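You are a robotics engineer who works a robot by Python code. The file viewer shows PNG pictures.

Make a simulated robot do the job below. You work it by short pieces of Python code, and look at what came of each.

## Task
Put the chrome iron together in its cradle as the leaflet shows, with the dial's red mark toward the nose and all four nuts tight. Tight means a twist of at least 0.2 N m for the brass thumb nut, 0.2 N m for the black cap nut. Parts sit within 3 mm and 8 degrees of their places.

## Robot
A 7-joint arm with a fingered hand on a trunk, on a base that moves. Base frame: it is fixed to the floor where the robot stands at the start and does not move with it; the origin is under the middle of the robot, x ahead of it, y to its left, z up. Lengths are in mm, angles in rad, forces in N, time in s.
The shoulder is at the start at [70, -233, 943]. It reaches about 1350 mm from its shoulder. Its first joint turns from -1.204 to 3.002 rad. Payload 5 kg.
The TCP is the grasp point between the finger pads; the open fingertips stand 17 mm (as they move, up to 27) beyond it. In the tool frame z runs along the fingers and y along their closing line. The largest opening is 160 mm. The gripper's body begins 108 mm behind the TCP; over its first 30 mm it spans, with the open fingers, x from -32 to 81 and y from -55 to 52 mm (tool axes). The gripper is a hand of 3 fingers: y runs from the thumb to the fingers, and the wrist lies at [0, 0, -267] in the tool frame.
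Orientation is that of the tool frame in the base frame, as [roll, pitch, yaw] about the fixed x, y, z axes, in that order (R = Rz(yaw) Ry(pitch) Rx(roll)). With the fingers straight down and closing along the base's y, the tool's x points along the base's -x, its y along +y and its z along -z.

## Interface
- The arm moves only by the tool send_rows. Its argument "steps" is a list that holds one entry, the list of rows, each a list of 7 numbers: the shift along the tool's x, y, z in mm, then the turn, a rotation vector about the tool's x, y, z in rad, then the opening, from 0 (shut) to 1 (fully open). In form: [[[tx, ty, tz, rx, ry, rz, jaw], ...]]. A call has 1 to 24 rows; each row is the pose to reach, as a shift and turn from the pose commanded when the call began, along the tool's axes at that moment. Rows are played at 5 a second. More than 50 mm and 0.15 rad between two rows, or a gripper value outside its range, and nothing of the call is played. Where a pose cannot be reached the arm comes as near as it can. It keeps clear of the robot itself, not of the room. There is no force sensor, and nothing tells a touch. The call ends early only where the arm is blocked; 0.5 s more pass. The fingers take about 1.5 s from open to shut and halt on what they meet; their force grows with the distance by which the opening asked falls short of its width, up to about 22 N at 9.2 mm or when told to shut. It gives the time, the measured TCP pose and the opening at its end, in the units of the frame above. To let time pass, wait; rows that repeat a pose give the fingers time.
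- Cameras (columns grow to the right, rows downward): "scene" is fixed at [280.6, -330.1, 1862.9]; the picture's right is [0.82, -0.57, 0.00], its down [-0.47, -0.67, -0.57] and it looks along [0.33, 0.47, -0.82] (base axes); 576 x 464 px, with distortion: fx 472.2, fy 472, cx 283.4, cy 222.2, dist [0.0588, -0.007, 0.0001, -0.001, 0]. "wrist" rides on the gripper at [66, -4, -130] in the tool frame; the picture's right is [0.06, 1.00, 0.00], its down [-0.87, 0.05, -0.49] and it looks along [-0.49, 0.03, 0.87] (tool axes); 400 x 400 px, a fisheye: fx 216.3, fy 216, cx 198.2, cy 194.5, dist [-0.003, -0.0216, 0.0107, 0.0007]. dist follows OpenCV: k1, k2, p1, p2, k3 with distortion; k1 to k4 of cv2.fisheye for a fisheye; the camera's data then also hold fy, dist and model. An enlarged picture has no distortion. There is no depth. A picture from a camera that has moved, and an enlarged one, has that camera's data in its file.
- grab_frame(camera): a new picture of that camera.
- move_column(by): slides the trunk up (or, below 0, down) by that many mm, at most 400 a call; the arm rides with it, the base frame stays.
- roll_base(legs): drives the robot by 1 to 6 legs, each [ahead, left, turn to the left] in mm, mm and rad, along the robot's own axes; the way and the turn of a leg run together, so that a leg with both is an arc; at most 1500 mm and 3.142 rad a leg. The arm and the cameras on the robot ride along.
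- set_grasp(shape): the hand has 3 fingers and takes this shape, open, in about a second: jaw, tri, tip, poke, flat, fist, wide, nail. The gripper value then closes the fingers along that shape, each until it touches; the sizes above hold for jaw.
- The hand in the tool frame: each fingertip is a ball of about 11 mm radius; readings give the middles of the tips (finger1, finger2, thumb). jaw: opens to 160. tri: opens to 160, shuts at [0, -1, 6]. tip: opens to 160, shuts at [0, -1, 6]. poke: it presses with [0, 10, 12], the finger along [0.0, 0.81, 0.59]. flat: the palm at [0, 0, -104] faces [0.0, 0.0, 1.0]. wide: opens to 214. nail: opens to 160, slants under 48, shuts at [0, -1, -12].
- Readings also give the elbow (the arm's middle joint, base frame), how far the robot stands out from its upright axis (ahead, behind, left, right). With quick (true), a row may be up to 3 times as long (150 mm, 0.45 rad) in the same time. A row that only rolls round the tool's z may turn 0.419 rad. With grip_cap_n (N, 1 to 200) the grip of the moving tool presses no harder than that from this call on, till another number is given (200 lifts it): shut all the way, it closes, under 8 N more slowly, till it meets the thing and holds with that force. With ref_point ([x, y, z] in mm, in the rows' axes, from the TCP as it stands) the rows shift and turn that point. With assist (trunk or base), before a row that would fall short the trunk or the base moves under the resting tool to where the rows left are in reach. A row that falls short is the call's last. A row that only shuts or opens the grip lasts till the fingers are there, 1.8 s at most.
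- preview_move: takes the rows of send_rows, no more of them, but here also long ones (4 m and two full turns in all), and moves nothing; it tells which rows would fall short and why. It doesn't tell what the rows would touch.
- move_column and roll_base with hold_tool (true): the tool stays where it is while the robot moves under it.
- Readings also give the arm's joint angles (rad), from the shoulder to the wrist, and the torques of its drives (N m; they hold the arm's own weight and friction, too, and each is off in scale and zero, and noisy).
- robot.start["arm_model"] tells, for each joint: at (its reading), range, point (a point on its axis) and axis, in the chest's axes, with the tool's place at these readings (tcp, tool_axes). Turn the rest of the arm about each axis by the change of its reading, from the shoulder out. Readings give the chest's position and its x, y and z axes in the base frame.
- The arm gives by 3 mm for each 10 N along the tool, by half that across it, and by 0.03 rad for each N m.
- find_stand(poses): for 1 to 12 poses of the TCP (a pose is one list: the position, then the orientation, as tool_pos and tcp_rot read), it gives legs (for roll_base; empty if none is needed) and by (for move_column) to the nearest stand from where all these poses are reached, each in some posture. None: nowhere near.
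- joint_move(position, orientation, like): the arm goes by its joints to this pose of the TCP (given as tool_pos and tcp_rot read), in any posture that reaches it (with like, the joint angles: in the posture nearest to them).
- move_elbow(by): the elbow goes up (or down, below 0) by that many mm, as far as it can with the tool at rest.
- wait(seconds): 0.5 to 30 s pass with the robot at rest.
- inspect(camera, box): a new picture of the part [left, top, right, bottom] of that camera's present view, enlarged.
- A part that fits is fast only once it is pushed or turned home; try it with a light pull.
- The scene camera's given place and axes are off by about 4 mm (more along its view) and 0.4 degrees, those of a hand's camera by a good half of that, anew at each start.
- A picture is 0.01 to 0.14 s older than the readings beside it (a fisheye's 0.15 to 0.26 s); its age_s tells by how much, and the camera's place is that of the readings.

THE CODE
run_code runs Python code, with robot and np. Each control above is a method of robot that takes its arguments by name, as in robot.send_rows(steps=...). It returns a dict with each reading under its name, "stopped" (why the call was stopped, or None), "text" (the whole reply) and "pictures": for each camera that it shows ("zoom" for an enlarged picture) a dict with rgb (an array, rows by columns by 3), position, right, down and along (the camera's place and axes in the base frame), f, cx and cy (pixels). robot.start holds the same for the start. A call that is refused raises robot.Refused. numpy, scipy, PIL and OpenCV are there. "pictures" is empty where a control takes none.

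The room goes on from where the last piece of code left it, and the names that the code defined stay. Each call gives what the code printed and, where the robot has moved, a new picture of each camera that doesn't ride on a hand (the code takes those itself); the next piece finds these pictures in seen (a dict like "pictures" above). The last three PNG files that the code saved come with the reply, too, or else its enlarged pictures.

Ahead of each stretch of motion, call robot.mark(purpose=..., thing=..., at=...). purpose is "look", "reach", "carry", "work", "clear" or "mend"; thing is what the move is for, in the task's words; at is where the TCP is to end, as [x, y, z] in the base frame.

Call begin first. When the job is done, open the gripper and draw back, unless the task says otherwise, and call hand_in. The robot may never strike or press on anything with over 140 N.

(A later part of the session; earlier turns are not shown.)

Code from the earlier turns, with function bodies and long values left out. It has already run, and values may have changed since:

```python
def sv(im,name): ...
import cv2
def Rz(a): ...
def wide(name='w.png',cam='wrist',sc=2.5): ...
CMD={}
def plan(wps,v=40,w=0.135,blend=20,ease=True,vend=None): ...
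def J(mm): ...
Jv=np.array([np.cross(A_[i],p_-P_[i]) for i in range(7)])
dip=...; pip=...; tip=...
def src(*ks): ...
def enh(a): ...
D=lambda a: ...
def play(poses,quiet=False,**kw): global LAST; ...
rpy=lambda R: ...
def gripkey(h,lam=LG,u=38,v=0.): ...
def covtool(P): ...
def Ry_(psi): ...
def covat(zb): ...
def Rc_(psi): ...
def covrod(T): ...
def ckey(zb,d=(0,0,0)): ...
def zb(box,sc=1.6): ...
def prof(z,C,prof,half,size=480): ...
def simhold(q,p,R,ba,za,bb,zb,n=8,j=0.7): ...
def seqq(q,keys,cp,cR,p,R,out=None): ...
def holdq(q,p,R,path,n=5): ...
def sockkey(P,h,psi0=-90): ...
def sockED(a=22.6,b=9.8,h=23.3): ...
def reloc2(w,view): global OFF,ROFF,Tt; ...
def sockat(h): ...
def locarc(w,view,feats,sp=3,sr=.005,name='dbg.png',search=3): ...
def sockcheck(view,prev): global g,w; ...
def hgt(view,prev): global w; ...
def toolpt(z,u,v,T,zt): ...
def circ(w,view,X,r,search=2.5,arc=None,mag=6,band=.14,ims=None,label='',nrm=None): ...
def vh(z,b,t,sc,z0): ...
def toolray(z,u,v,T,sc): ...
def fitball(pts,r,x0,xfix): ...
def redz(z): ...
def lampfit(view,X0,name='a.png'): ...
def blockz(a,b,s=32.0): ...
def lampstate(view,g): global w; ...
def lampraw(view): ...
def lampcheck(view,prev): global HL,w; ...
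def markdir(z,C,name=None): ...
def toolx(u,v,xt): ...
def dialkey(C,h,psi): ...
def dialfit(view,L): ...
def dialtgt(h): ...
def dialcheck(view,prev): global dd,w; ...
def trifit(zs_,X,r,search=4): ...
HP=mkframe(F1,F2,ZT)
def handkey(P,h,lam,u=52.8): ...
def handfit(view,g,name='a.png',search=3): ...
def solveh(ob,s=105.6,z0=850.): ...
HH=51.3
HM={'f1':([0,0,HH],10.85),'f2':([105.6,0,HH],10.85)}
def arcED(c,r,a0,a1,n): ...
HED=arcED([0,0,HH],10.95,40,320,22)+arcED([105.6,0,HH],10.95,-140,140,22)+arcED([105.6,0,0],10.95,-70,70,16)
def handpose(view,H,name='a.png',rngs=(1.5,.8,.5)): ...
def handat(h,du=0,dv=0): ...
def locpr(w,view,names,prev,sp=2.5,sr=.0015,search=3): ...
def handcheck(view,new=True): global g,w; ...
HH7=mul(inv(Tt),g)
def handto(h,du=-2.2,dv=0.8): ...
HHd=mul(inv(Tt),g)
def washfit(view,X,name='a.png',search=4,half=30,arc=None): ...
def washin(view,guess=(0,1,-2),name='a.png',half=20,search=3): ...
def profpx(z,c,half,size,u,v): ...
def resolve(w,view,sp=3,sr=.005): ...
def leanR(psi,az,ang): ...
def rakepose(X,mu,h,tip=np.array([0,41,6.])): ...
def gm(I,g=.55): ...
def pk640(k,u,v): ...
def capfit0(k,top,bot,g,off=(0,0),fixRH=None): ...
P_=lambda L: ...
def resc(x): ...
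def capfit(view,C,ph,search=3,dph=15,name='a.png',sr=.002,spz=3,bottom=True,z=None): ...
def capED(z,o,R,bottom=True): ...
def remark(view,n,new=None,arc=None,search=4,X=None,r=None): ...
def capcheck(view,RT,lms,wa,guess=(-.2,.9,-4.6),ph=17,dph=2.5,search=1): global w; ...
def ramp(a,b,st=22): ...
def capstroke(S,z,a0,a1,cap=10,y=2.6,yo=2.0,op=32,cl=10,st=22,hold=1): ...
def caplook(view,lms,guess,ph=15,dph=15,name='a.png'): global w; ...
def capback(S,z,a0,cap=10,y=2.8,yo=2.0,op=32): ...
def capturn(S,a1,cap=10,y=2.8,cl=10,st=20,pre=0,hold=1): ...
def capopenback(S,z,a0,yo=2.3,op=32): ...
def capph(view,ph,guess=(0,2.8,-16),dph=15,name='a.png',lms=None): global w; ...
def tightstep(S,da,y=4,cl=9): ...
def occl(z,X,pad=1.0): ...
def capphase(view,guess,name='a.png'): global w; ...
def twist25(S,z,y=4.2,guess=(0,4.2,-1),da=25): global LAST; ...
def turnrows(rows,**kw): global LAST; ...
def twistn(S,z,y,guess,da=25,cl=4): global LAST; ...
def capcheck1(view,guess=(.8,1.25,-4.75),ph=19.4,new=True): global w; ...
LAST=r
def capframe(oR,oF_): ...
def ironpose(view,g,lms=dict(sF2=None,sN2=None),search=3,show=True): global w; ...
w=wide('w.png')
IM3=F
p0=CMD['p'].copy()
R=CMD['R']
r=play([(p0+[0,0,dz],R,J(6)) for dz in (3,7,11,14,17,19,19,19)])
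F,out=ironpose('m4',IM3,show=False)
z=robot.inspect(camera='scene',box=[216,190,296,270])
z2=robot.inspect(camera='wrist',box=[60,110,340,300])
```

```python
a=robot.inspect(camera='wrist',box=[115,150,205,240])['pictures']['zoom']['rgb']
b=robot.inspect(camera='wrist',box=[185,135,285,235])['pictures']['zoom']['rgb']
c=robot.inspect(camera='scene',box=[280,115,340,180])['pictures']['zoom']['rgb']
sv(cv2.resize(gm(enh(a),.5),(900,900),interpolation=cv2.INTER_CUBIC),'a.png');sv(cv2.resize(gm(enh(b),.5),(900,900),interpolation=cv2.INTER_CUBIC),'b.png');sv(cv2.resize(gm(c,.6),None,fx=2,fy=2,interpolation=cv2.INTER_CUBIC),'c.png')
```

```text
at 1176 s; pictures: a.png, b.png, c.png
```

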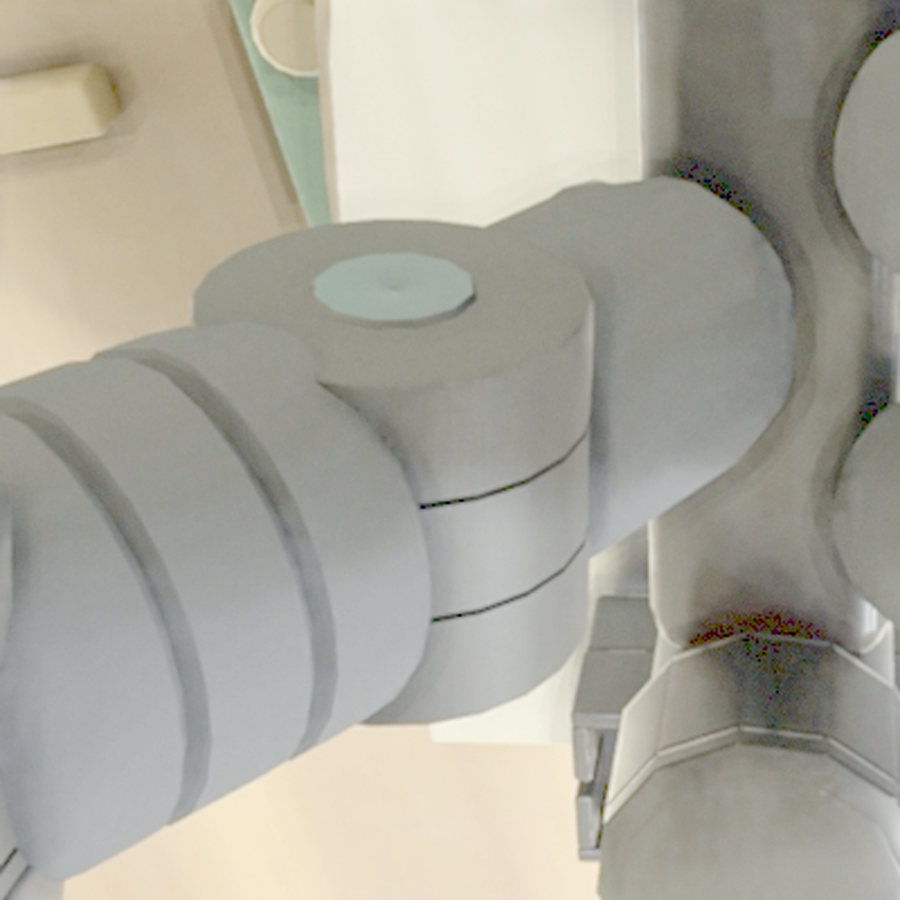

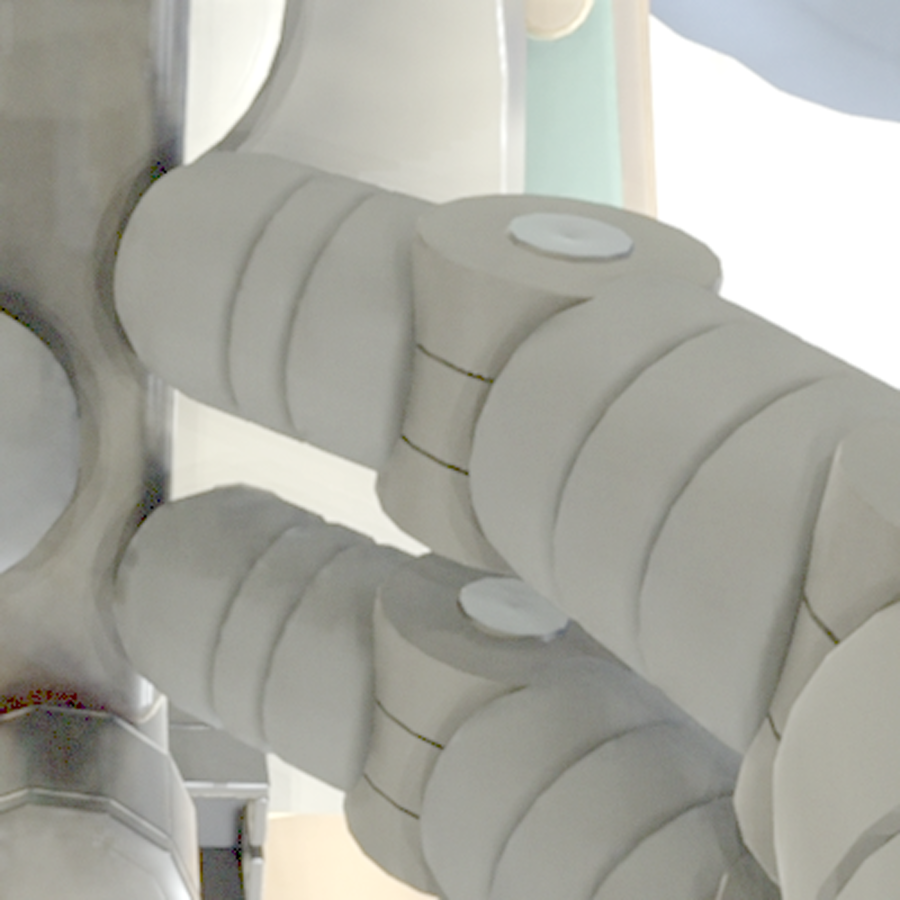

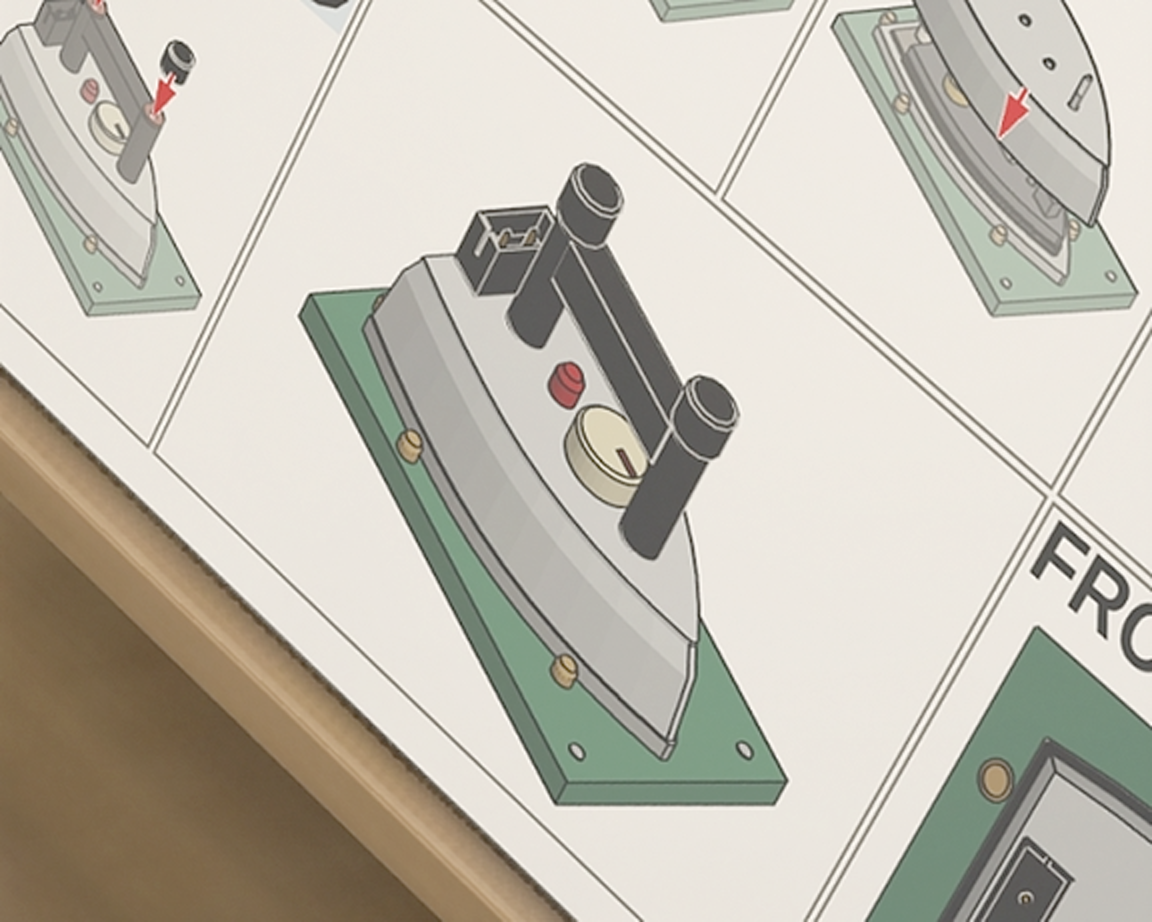

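```python
robot.mark(purpose='mend',thing='handle of the iron',at=[524,189,925])
p0=CMD['p'].copy();R=CMD['R']
r=play([(p0+[0,0,dz],R,J(o)) for dz,o in ((5,6),(9,14),(10,28),(10,42),(10,46),(10,46),(10,46))])
print(r['fingertips'],r['joint torques'])
F,out=ironpose('m5',IM3,search=4)
sv(w['rgb'],'w.png')
```

```text
t 1178.4 pos [525.7, 187.2, 929.9] rot [3.14, 0.002, -1.786] open 46.2 stopped None
  q [ 2.61  0.15 -1.72  2.06 -0.98  0.89  0.38] elbow [305.5, -204.3, 1378.8] base [76.7, 188.7, -0.376] chest z 899.2 shelf: 242.0 150.0 139.0
  err [ 1.68 -1.72 -0.27] [0.13 0.06 0.05] {'shelf': 101, 'wall': 263, 'rods': 72, 'table': 170, 'back': 351, 'cover': 113}
[[15.4, 34.5, 5.9], [-15.5, 33.4, 6.1], [-0.4, -35.2, 5.2]] [28.91, 9.53, 11.13, -14.64, -0.05, -0.09, -0.16]
loc ['sF2', 'sN2'] res [0.2 0.2] corr [-1.69 -2.28 -0.35] [-0.08 -0.09 -0.54] sd [1.45 1.03 1.04]
true-cmd [ 0.56 -3.49 -0.85] [ 0.07  0.05 -0.47]
edges 45 inl 44 circ [] sd [0.06 0.16 0.17] [0.66 0.39 0.83]
cap top [534.43 227.12 933.44] in tool [-42.84  -0.32  -4.07] bottom [534.32 227.37 917.52] phase 28.5 tilt [ 0.38 -0.89]
edges 10 inl 9 circ [] sd [0.12 0.11 0.65] [1.12 1.14 1.87]
cap top [504.42 131.95 934.93] in tool [56.62  7.76 -5.66] bottom [504.4  131.93 919.01] phase 29.4 tilt [0.09 0.06]
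iron: rear [534.43 227.12 933.44] front [504.42 131.95 934.93] dist 99.80 az -107.50 phases 15.9 16.9 TCP in iron [42.65  3.14 -4.75]
at 1178 s; pictures: scene, a.png, b.png, w.png
```

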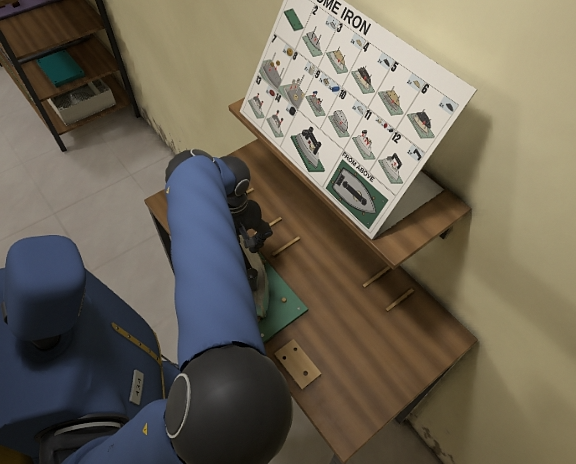

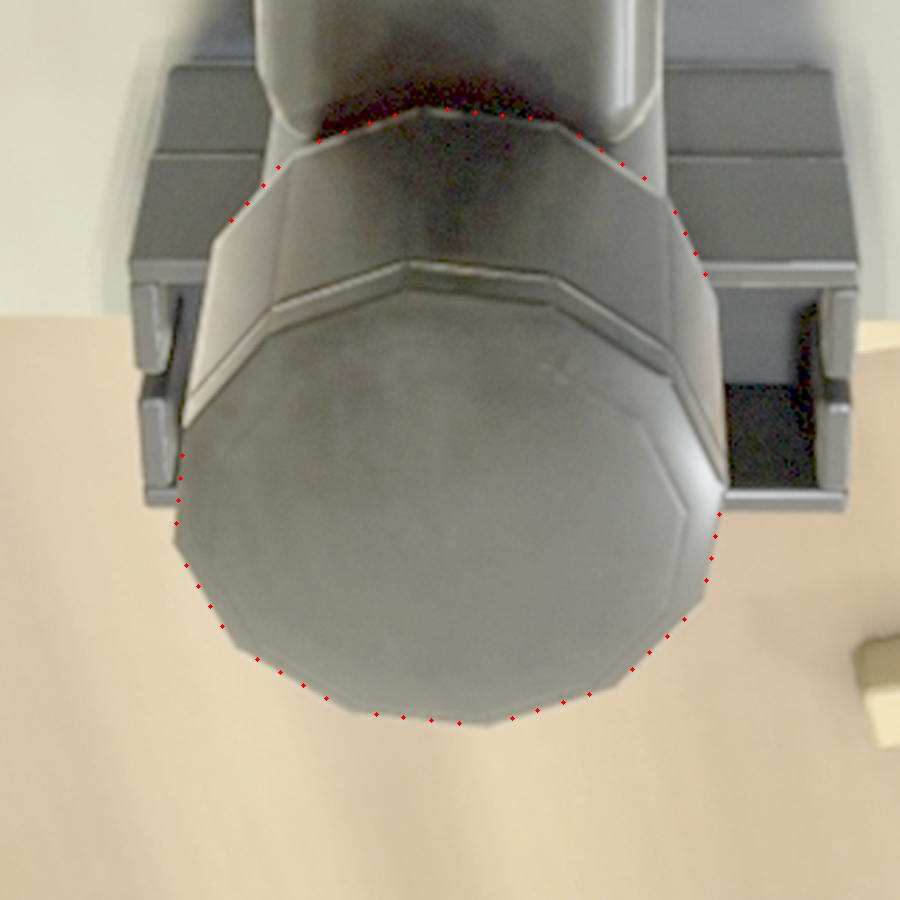

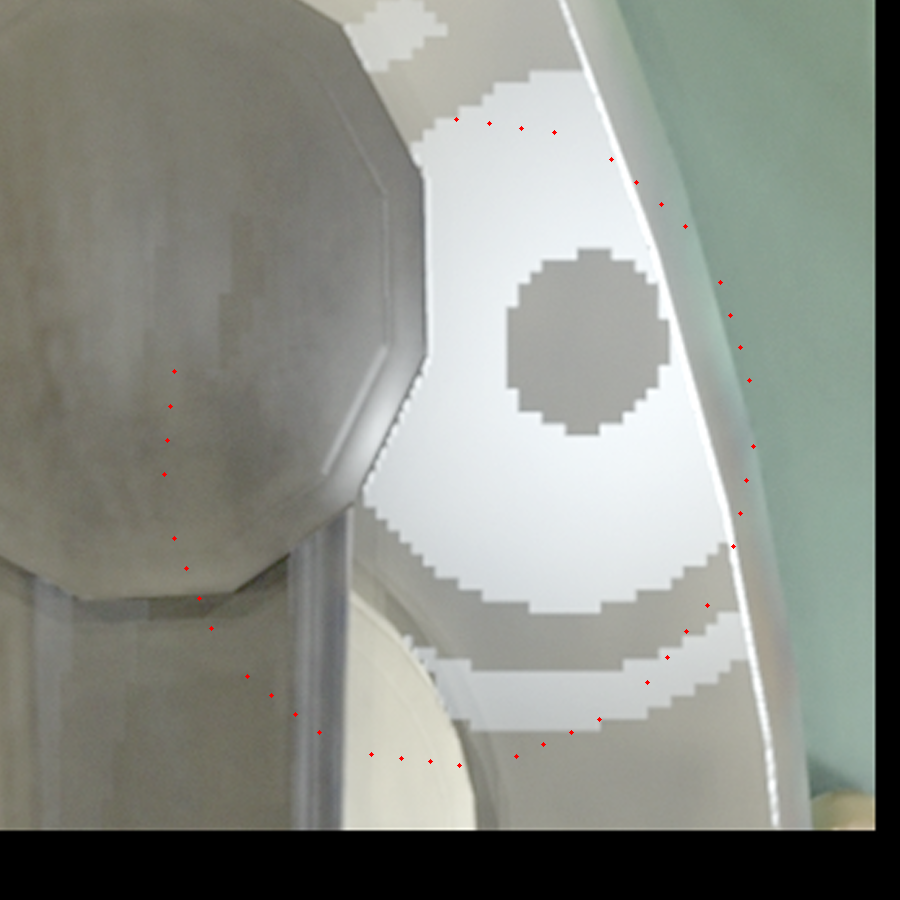

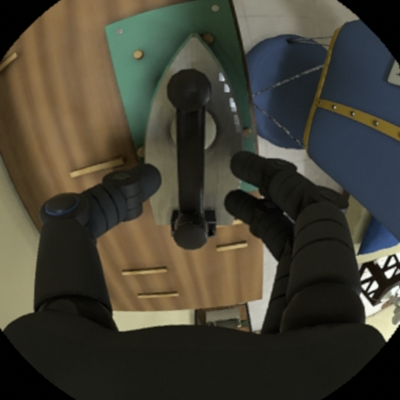

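```python
g=(out[0][0],Rz(np.radians(-99)))
F,out=ironpose('m5',g,search=4)
IM5=F
sv(gm(cv2.resize(w['rgb'],(1200,1200),interpolation=cv2.INTER_CUBIC),.6),'w.png')
```

```text
loc ['sF2', 'sN2'] res [0.2 0.2] corr [-1.69 -2.28 -0.35] [-0.08 -0.09 -0.54] sd [1.45 1.03 1.04]
true-cmd [ 0.57 -3.48 -0.84] [ 0.07  0.05 -0.47]
edges 46 inl 46 circ [] sd [0.06 0.16 0.17] [0.66 0.37 0.79]
cap top [534.43 227.09 933.51] in tool [-42.81  -0.32  -4.14] bottom [534.31 227.34 917.6 ] phase 28.6 tilt [ 0.46 -0.89]
edges 47 inl 47 circ [] sd [0.03 0.03 0.18] [1.1  1.1  0.62]
cap top [517.41 123.14 930.54] in tool [62.34 -6.86 -1.28] bottom [517.39 123.18 914.62] phase 8.8 tilt [ 0.08 -0.16]
iron: rear [534.43 227.09 933.51] front [517.41 123.14 930.54] dist 105.38 az -99.30 phases 7.9 18.1 TCP in iron [42.8  -2.98 -2.98]
at 1178 s; pictures: a.png, b.png, w.png
```

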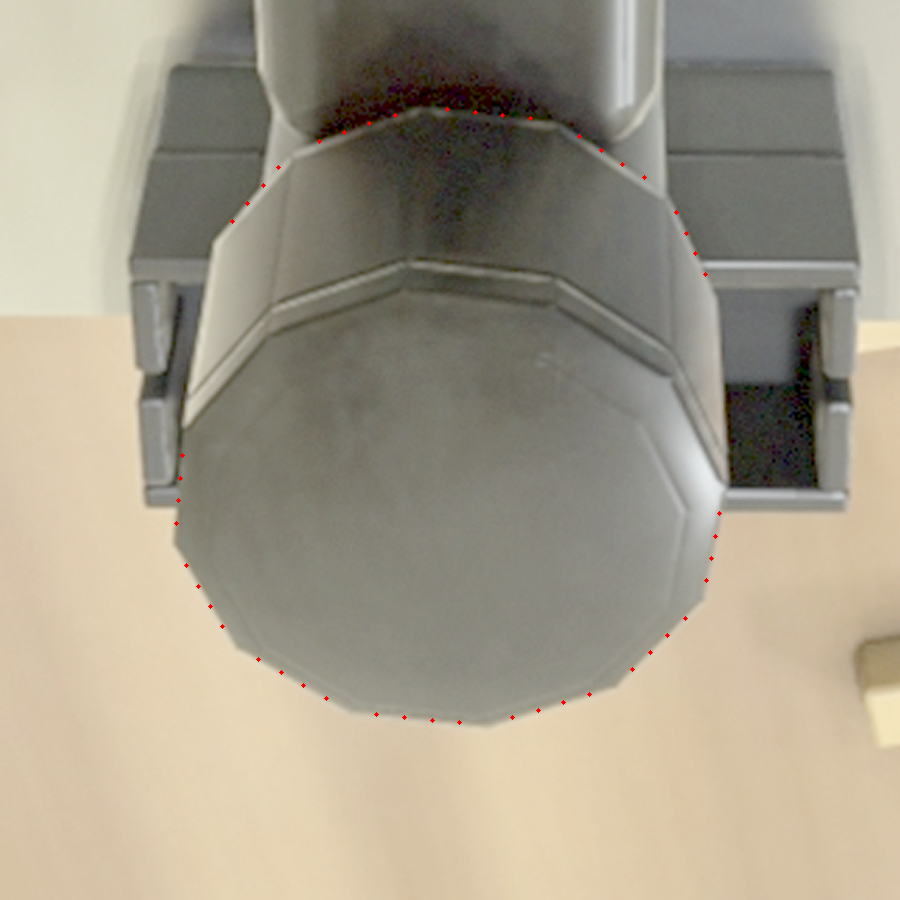

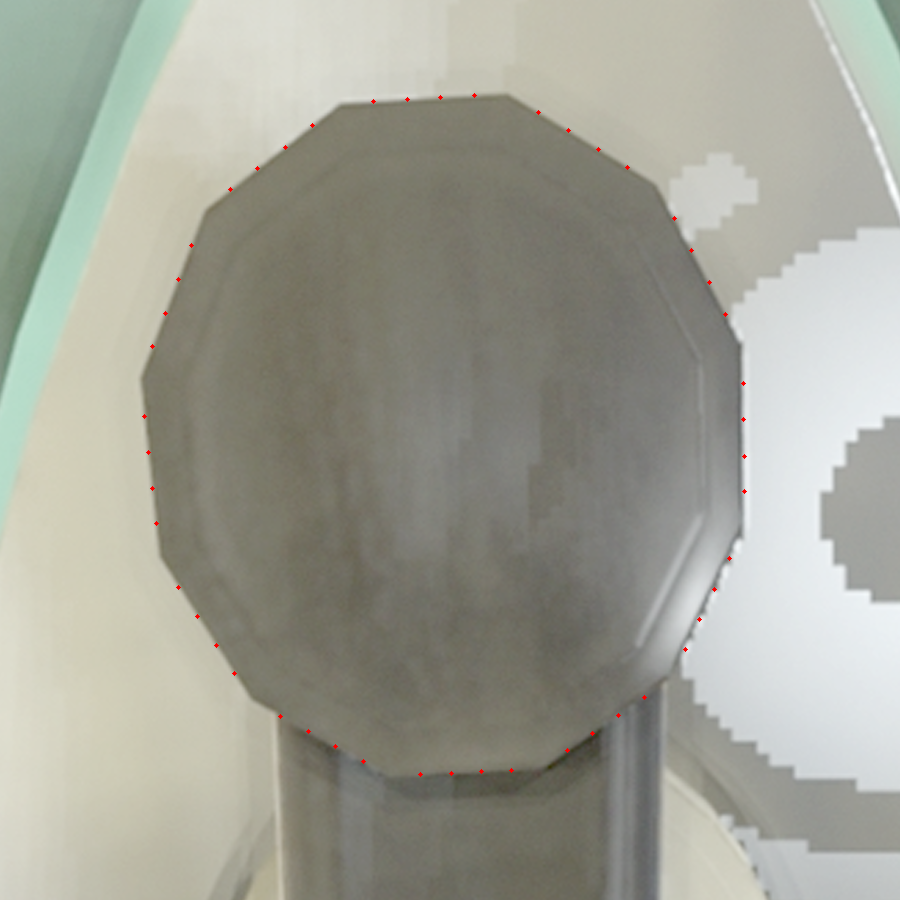

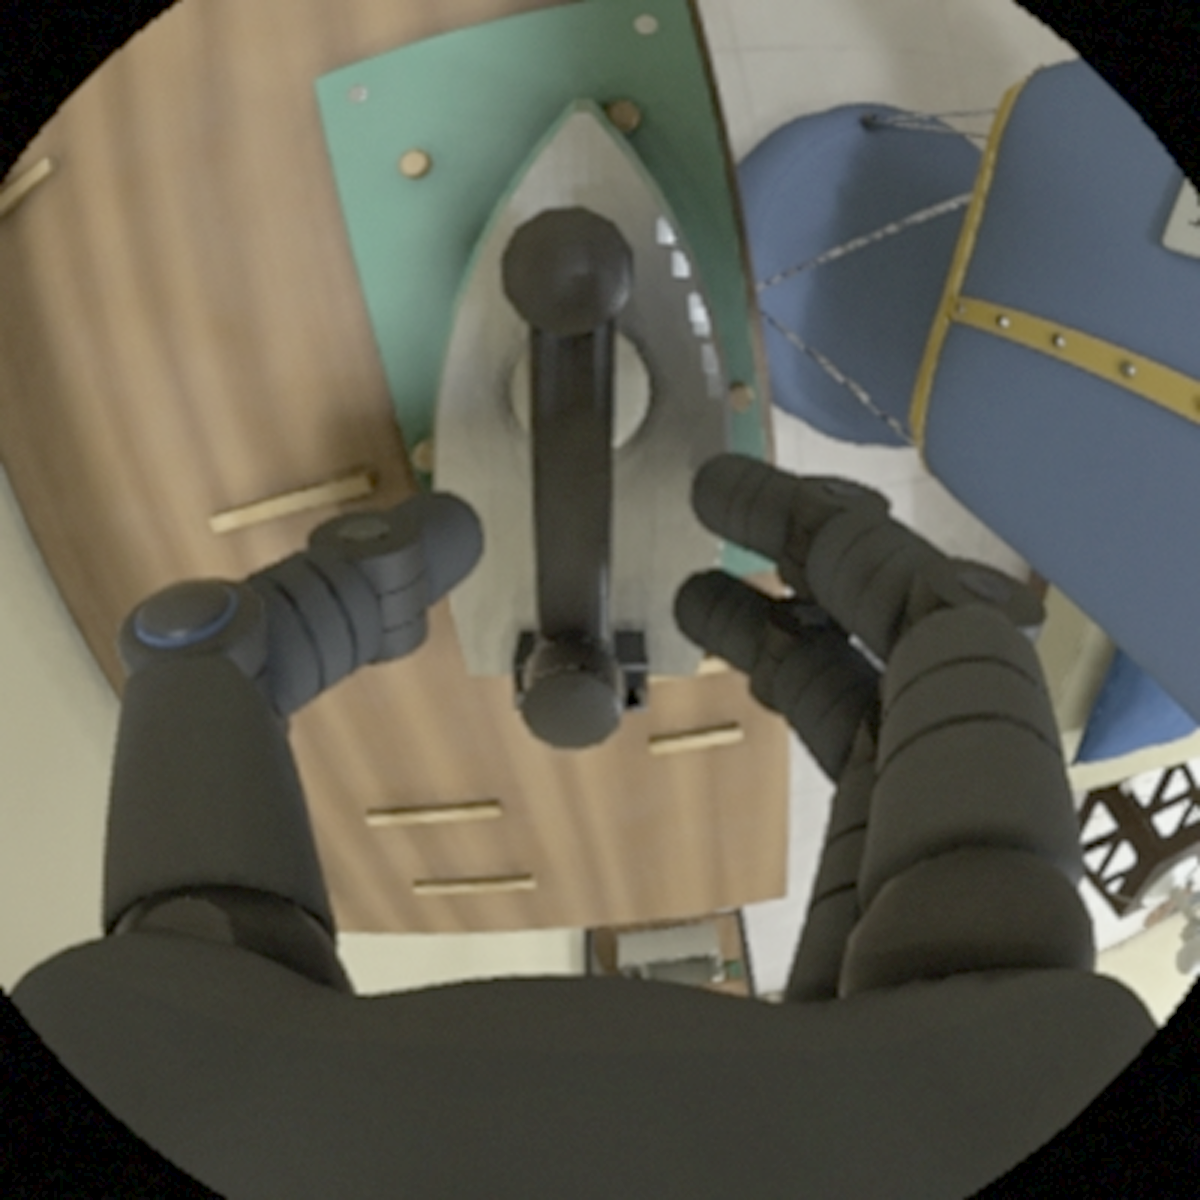

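```python
F=IM5;psiM=-99.3+0.45
Xg=F[0]+F[1]@[43.5,0,-40.3];pc=Xg-np.array([0.6,-3.3,-0.9]);print(Xg,pc)
robot.mark(purpose='mend',thing='handle of the iron',at=[float(x) for x in Xg])
R=D(psiM)
ps=plan([(np.r_[pc[:2],pc[2]+22],R,J(44)),(pc,R,J(36))],v=12)
r=play(ps+[ps[-1]]*2)
print(r['fingertips'],r['joint torques'])
F,out=ironpose('m6',IM5,search=3)
sv(gm(cv2.resize(w['rgb'],(1000,1000),interpolation=cv2.INTER_CUBIC),.6),'w.png')
```

```text
[527.59 185.31 892.  ] [526.99 188.61 892.9 ]
t 1180.0 pos [529.7, 186.4, 893.3] rot [3.14, 0.004, -1.726] open 34.0 stopped None
  q [ 2.57  0.14 -1.74  2.1  -0.95  0.82  0.36] elbow [328.8, -206.1, 1369.5] base [76.7, 188.7, -0.376] chest z 898.9 shelf: 220.0 137.0 136.0
  err [ 2.71 -2.21  0.4 ] [ 0.24  0.05 -0.04] {'shelf': 91, 'wall': 259, 'rods': 51, 'table': 132, 'back': 357, 'cover': 76}
[[15.4, 29.0, 6.2], [-15.4, 27.5, 6.8], [-0.2, -28.8, 5.0]] [29.59, 9.06, 11.65, -14.09, 0.01, -0.03, -0.22]
loc ['sF2', 'sN2'] res [0.2 0.2] corr [-2.62 -2.58 -0.77] [-0.07 -0.12 -0.66] sd [1.42 0.84 0.92]
true-cmd [ 0.48 -3.46 -0.09] [ 0.25  0.08 -0.64]
edges 45 inl 45 circ [] sd [0.06 0.15 0.16] [0.49 0.33 0.83]
cap top [534.47 226.95 933.31] in tool [-42.55   0.08 -40.32] bottom [534.34 227.38 917.39] phase 28.4 tilt [ 0.48 -1.53]
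edges 47 inl 47 circ [] sd [0.04 0.04 0.13] [1.1  1.1  0.61]
cap top [517.42 123.06 930.24] in tool [ 62.75  -0.25 -37.69] bottom [517.42 123.13 914.32] phase 8.8 tilt [-0.02 -0.26]
iron: rear [534.47 226.95 933.31] front [517.42 123.06 930.24] dist 105.33 az -99.32 phases 7.7 18.1 TCP in iron [ 43.55  -0.13 -39.24]
at 1180 s; pictures: scene, a.png, b.png, w.png
```

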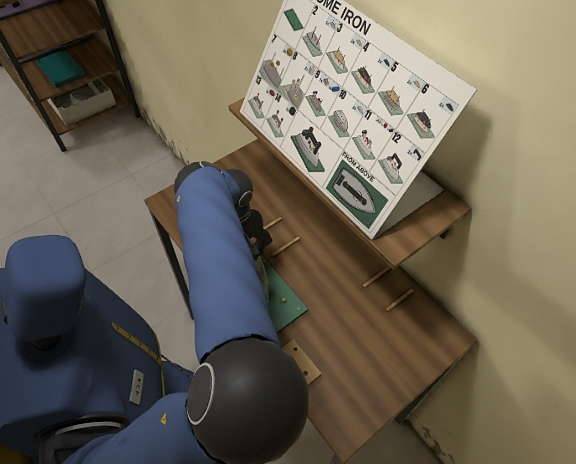

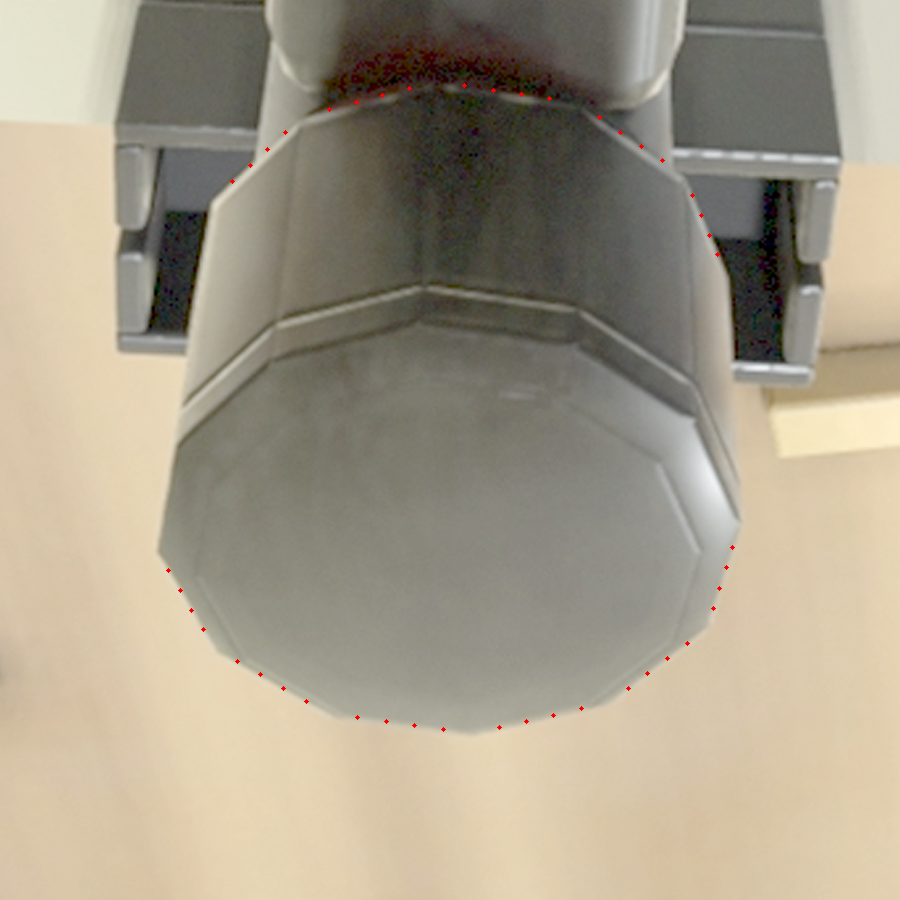

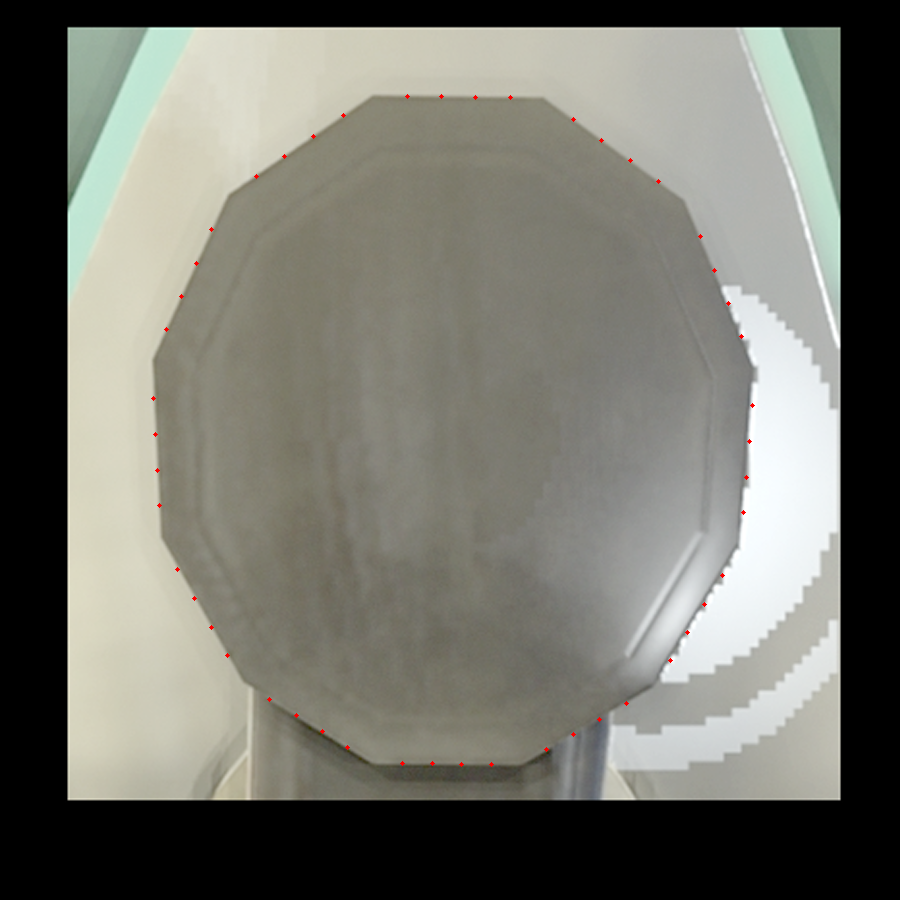

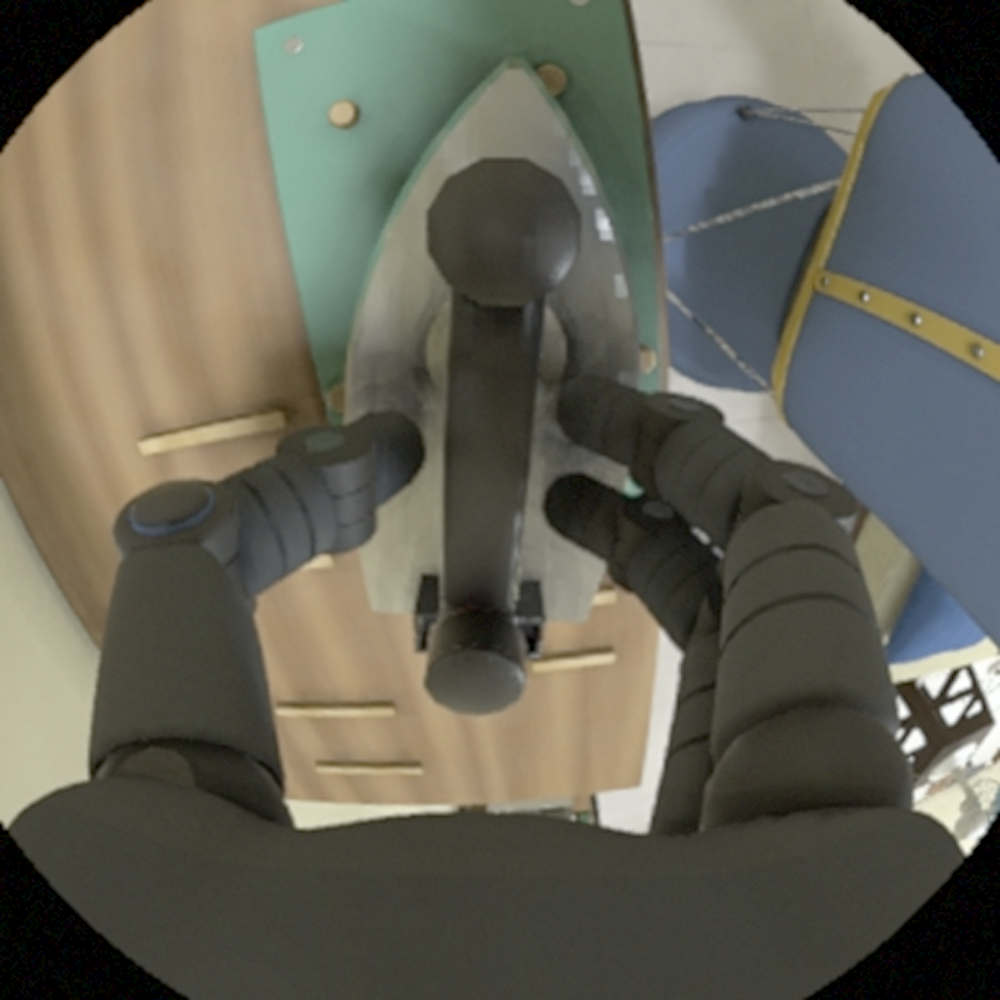

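```python
IM6=F
p=CMD['p'].copy();R=CMD['R']
def st(r): print('open',r['opening'],'err',np.round(np.array(r['tool_pos'])-CMD['p'],1),r['fingertips'],r['joint torques'])
r=play([(p,R,J(o)) for o in (28,22,17,17)],quiet=True,grip_cap_n=5);st(r)
if r['tool_pos'][2]-p[2]<1.5:
    r=play([(p,R,J(o)) for o in (11,11)],quiet=True);st(r)
w=wide();sv(gm(cv2.resize(w['rgb'],(1000,1000),interpolation=cv2.INTER_CUBIC),.6),'w.png')
```

```text
open 16.4 err [ 1.7 -1.4  0.1] [[14.4, 17.0, 5.8], [-15.2, 19.8, 5.7], [0.2, -18.2, 5.2]] [30.42, 9.77, 12.08, -14.3, 0.05, 0.15, -0.17]
open 15.0 err [ 2.5 -2.3 -1.1] [[14.6, 16.6, 5.9], [-15.4, 16.6, 4.4], [-0.5, -16.9, 3.6]] [32.21, 10.39, 13.05, -14.96, -0.01, 0.36, -0.17]
at 1184 s; pictures: scene, w.png
```

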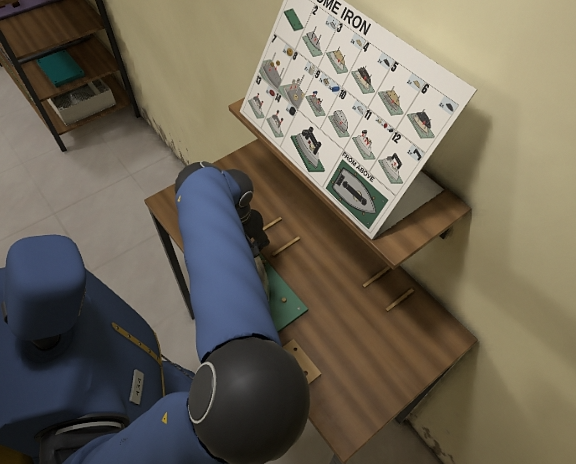

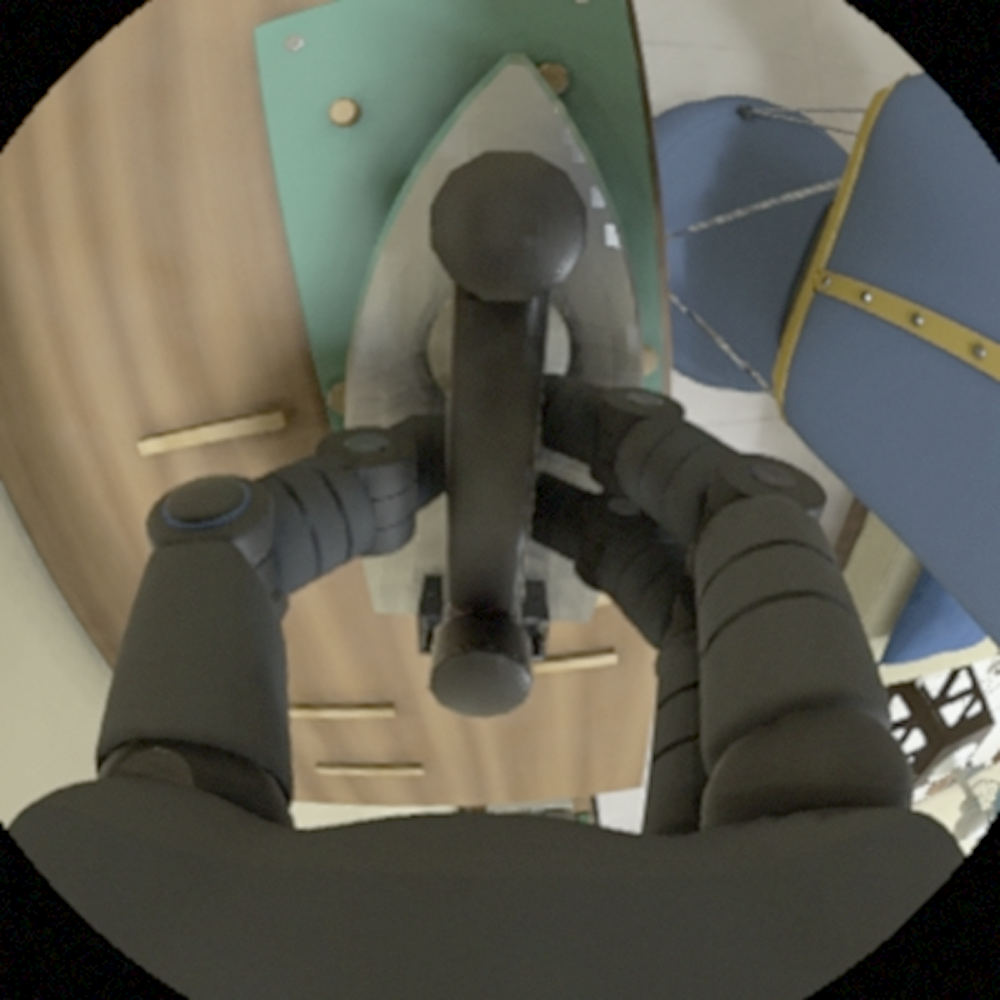

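```python
p=CMD['p'].copy();R=CMD['R']
r=play([(p+[0,0,dz],R,J(8)) for dz in (0.5,2,4,6.5,9,11,12,12,12)],quiet=True,grip_cap_n=7);st(r)
F,out=ironpose('m7',(IM6[0]+[0,0,6],IM6[1]),search=4)
sv(gm(cv2.resize(w['rgb'],(1000,1000),interpolation=cv2.INTER_CUBIC),.6),'w.png')
```

```text
open 16.3 err [ 0.7 -1.3  6.9] [[14.8, 18.3, 6.5], [-15.3, 18.2, 5.8], [0.2, -18.4, 4.3]] [24.4, 4.74, 7.98, -8.25, 0.34, 0.41, -0.17]
loc ['sF2', 'sN2'] res [0.1 0.1] corr [-1.62 -1.81  0.57] [-0.07 -0.05 -0.33] sd [1.27 0.92 0.98]
true-cmd [-0.57 -2.75  6.33] [ 0.38 -0.13 -0.36]
edges 22 inl 18 circ [] sd [0.12 0.5  0.63] [0.89 0.48 1.24]
cap top [531.97 222.5  938.79] in tool [-37.26   0.35 -27.31] bottom [532.37 222.53 922.88] phase 27.0 tilt [-1.44 -0.1 ]
edges 32 inl 25 circ [] sd [0.05 0.04 0.22] [1.14 1.13 0.88]
cap top [517.42 122.49 933.69] in tool [ 63.83  -1.29 -22.9 ] bottom [517.41 122.54 917.77] phase 9.6 tilt [ 0.04 -0.2 ]
iron: rear [531.97 222.5  938.79] front [517.42 122.49 933.69] dist 101.20 az -98.27 phases 5.3 17.9 TCP in iron [ 38.41  -0.21 -25.66]
at 1191 s; pictures: scene, a.png, b.png, w.png
```

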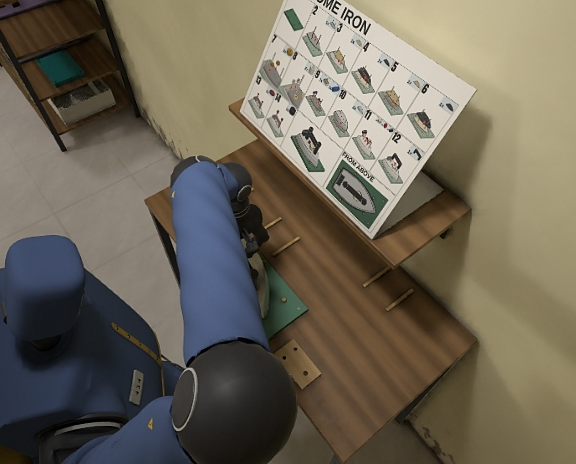

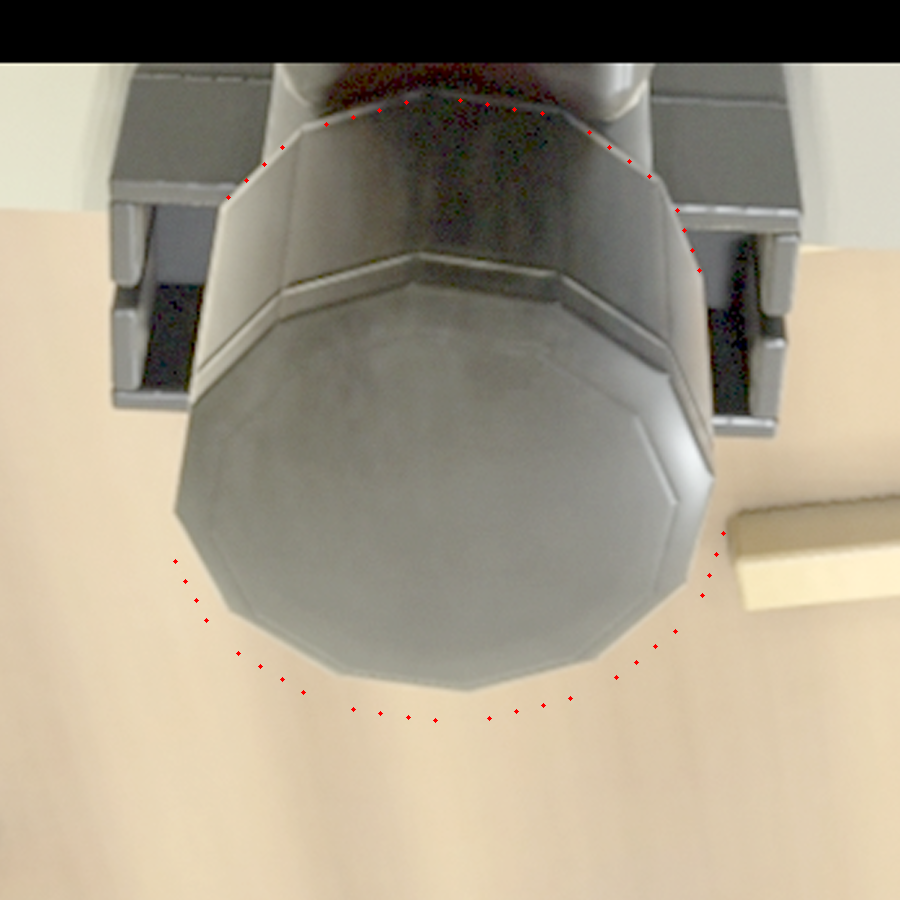

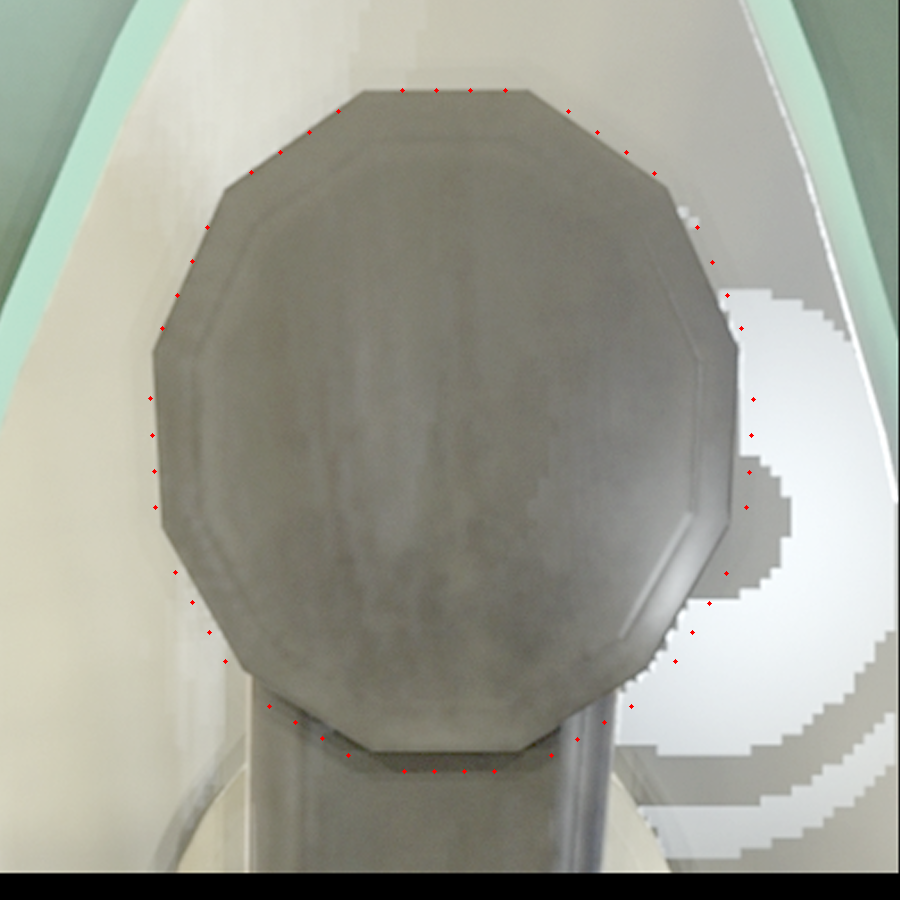

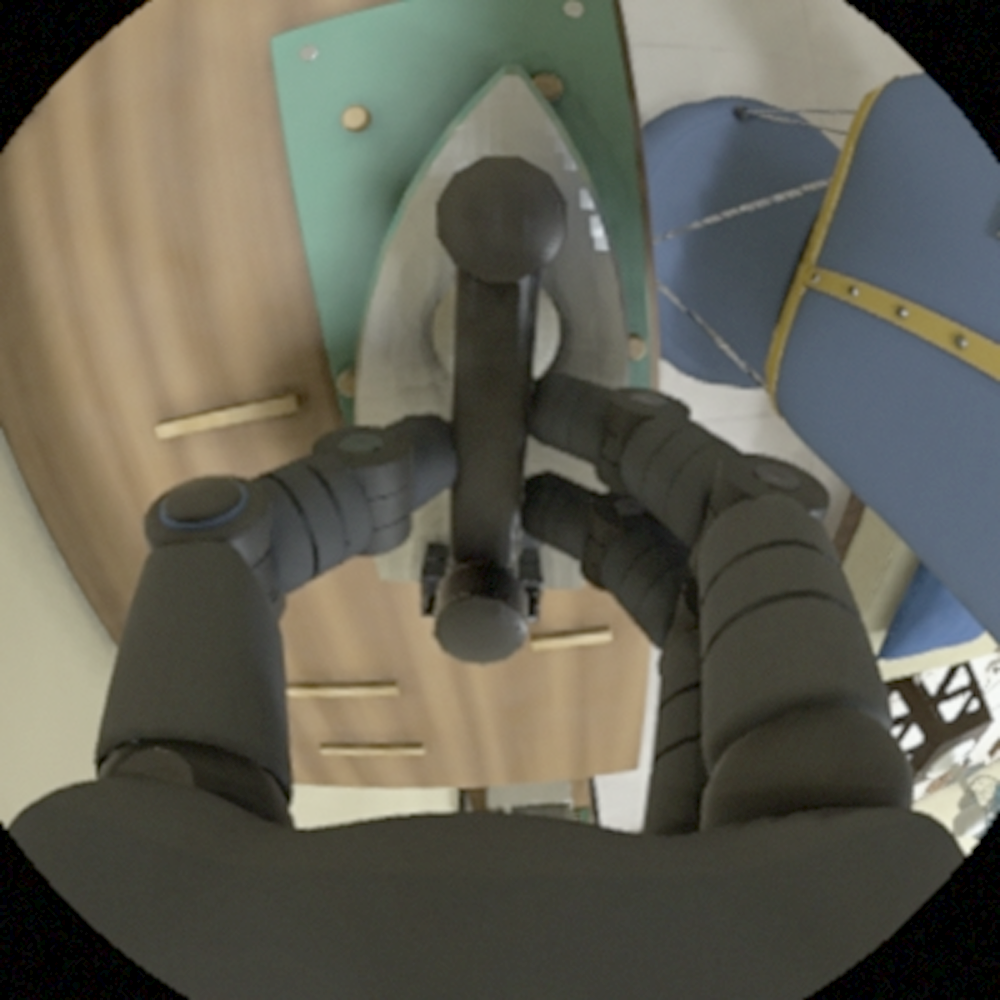

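```python
print(r['clock'])
for i in range(3):
    r=robot.wait(seconds=0.5);LAST=r;print(r['clock'],end=' ');st(r)
F,out=ironpose('m7',IM6,search=4)
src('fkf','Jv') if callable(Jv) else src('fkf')
```

```text
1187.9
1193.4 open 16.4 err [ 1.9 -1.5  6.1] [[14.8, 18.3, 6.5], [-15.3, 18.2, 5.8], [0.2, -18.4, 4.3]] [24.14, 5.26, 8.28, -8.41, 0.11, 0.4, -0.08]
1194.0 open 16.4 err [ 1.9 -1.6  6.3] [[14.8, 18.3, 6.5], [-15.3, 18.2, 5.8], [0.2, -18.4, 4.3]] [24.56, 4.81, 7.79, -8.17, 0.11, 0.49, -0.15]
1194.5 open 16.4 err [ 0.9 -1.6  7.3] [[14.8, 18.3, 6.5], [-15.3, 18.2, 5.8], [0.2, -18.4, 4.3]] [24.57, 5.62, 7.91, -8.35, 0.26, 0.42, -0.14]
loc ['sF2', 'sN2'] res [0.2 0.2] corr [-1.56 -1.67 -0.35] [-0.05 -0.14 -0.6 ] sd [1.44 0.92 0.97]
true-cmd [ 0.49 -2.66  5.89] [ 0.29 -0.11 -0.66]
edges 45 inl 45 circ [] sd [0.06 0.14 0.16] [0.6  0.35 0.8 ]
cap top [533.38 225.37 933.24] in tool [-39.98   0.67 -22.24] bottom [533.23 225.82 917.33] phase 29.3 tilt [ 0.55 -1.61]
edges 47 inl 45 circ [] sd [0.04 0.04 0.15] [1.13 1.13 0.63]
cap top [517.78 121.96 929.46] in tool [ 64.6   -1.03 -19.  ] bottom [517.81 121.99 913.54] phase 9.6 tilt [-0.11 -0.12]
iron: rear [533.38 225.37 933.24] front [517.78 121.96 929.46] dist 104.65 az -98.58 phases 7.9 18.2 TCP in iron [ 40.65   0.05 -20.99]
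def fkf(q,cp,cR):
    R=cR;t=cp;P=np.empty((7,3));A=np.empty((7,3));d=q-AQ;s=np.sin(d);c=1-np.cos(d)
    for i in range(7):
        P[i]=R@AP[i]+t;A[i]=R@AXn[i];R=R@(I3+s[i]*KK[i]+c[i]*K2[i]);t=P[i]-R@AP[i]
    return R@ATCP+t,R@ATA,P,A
at 1197 s; pictures: scene, w.png, a.png, b.png
```

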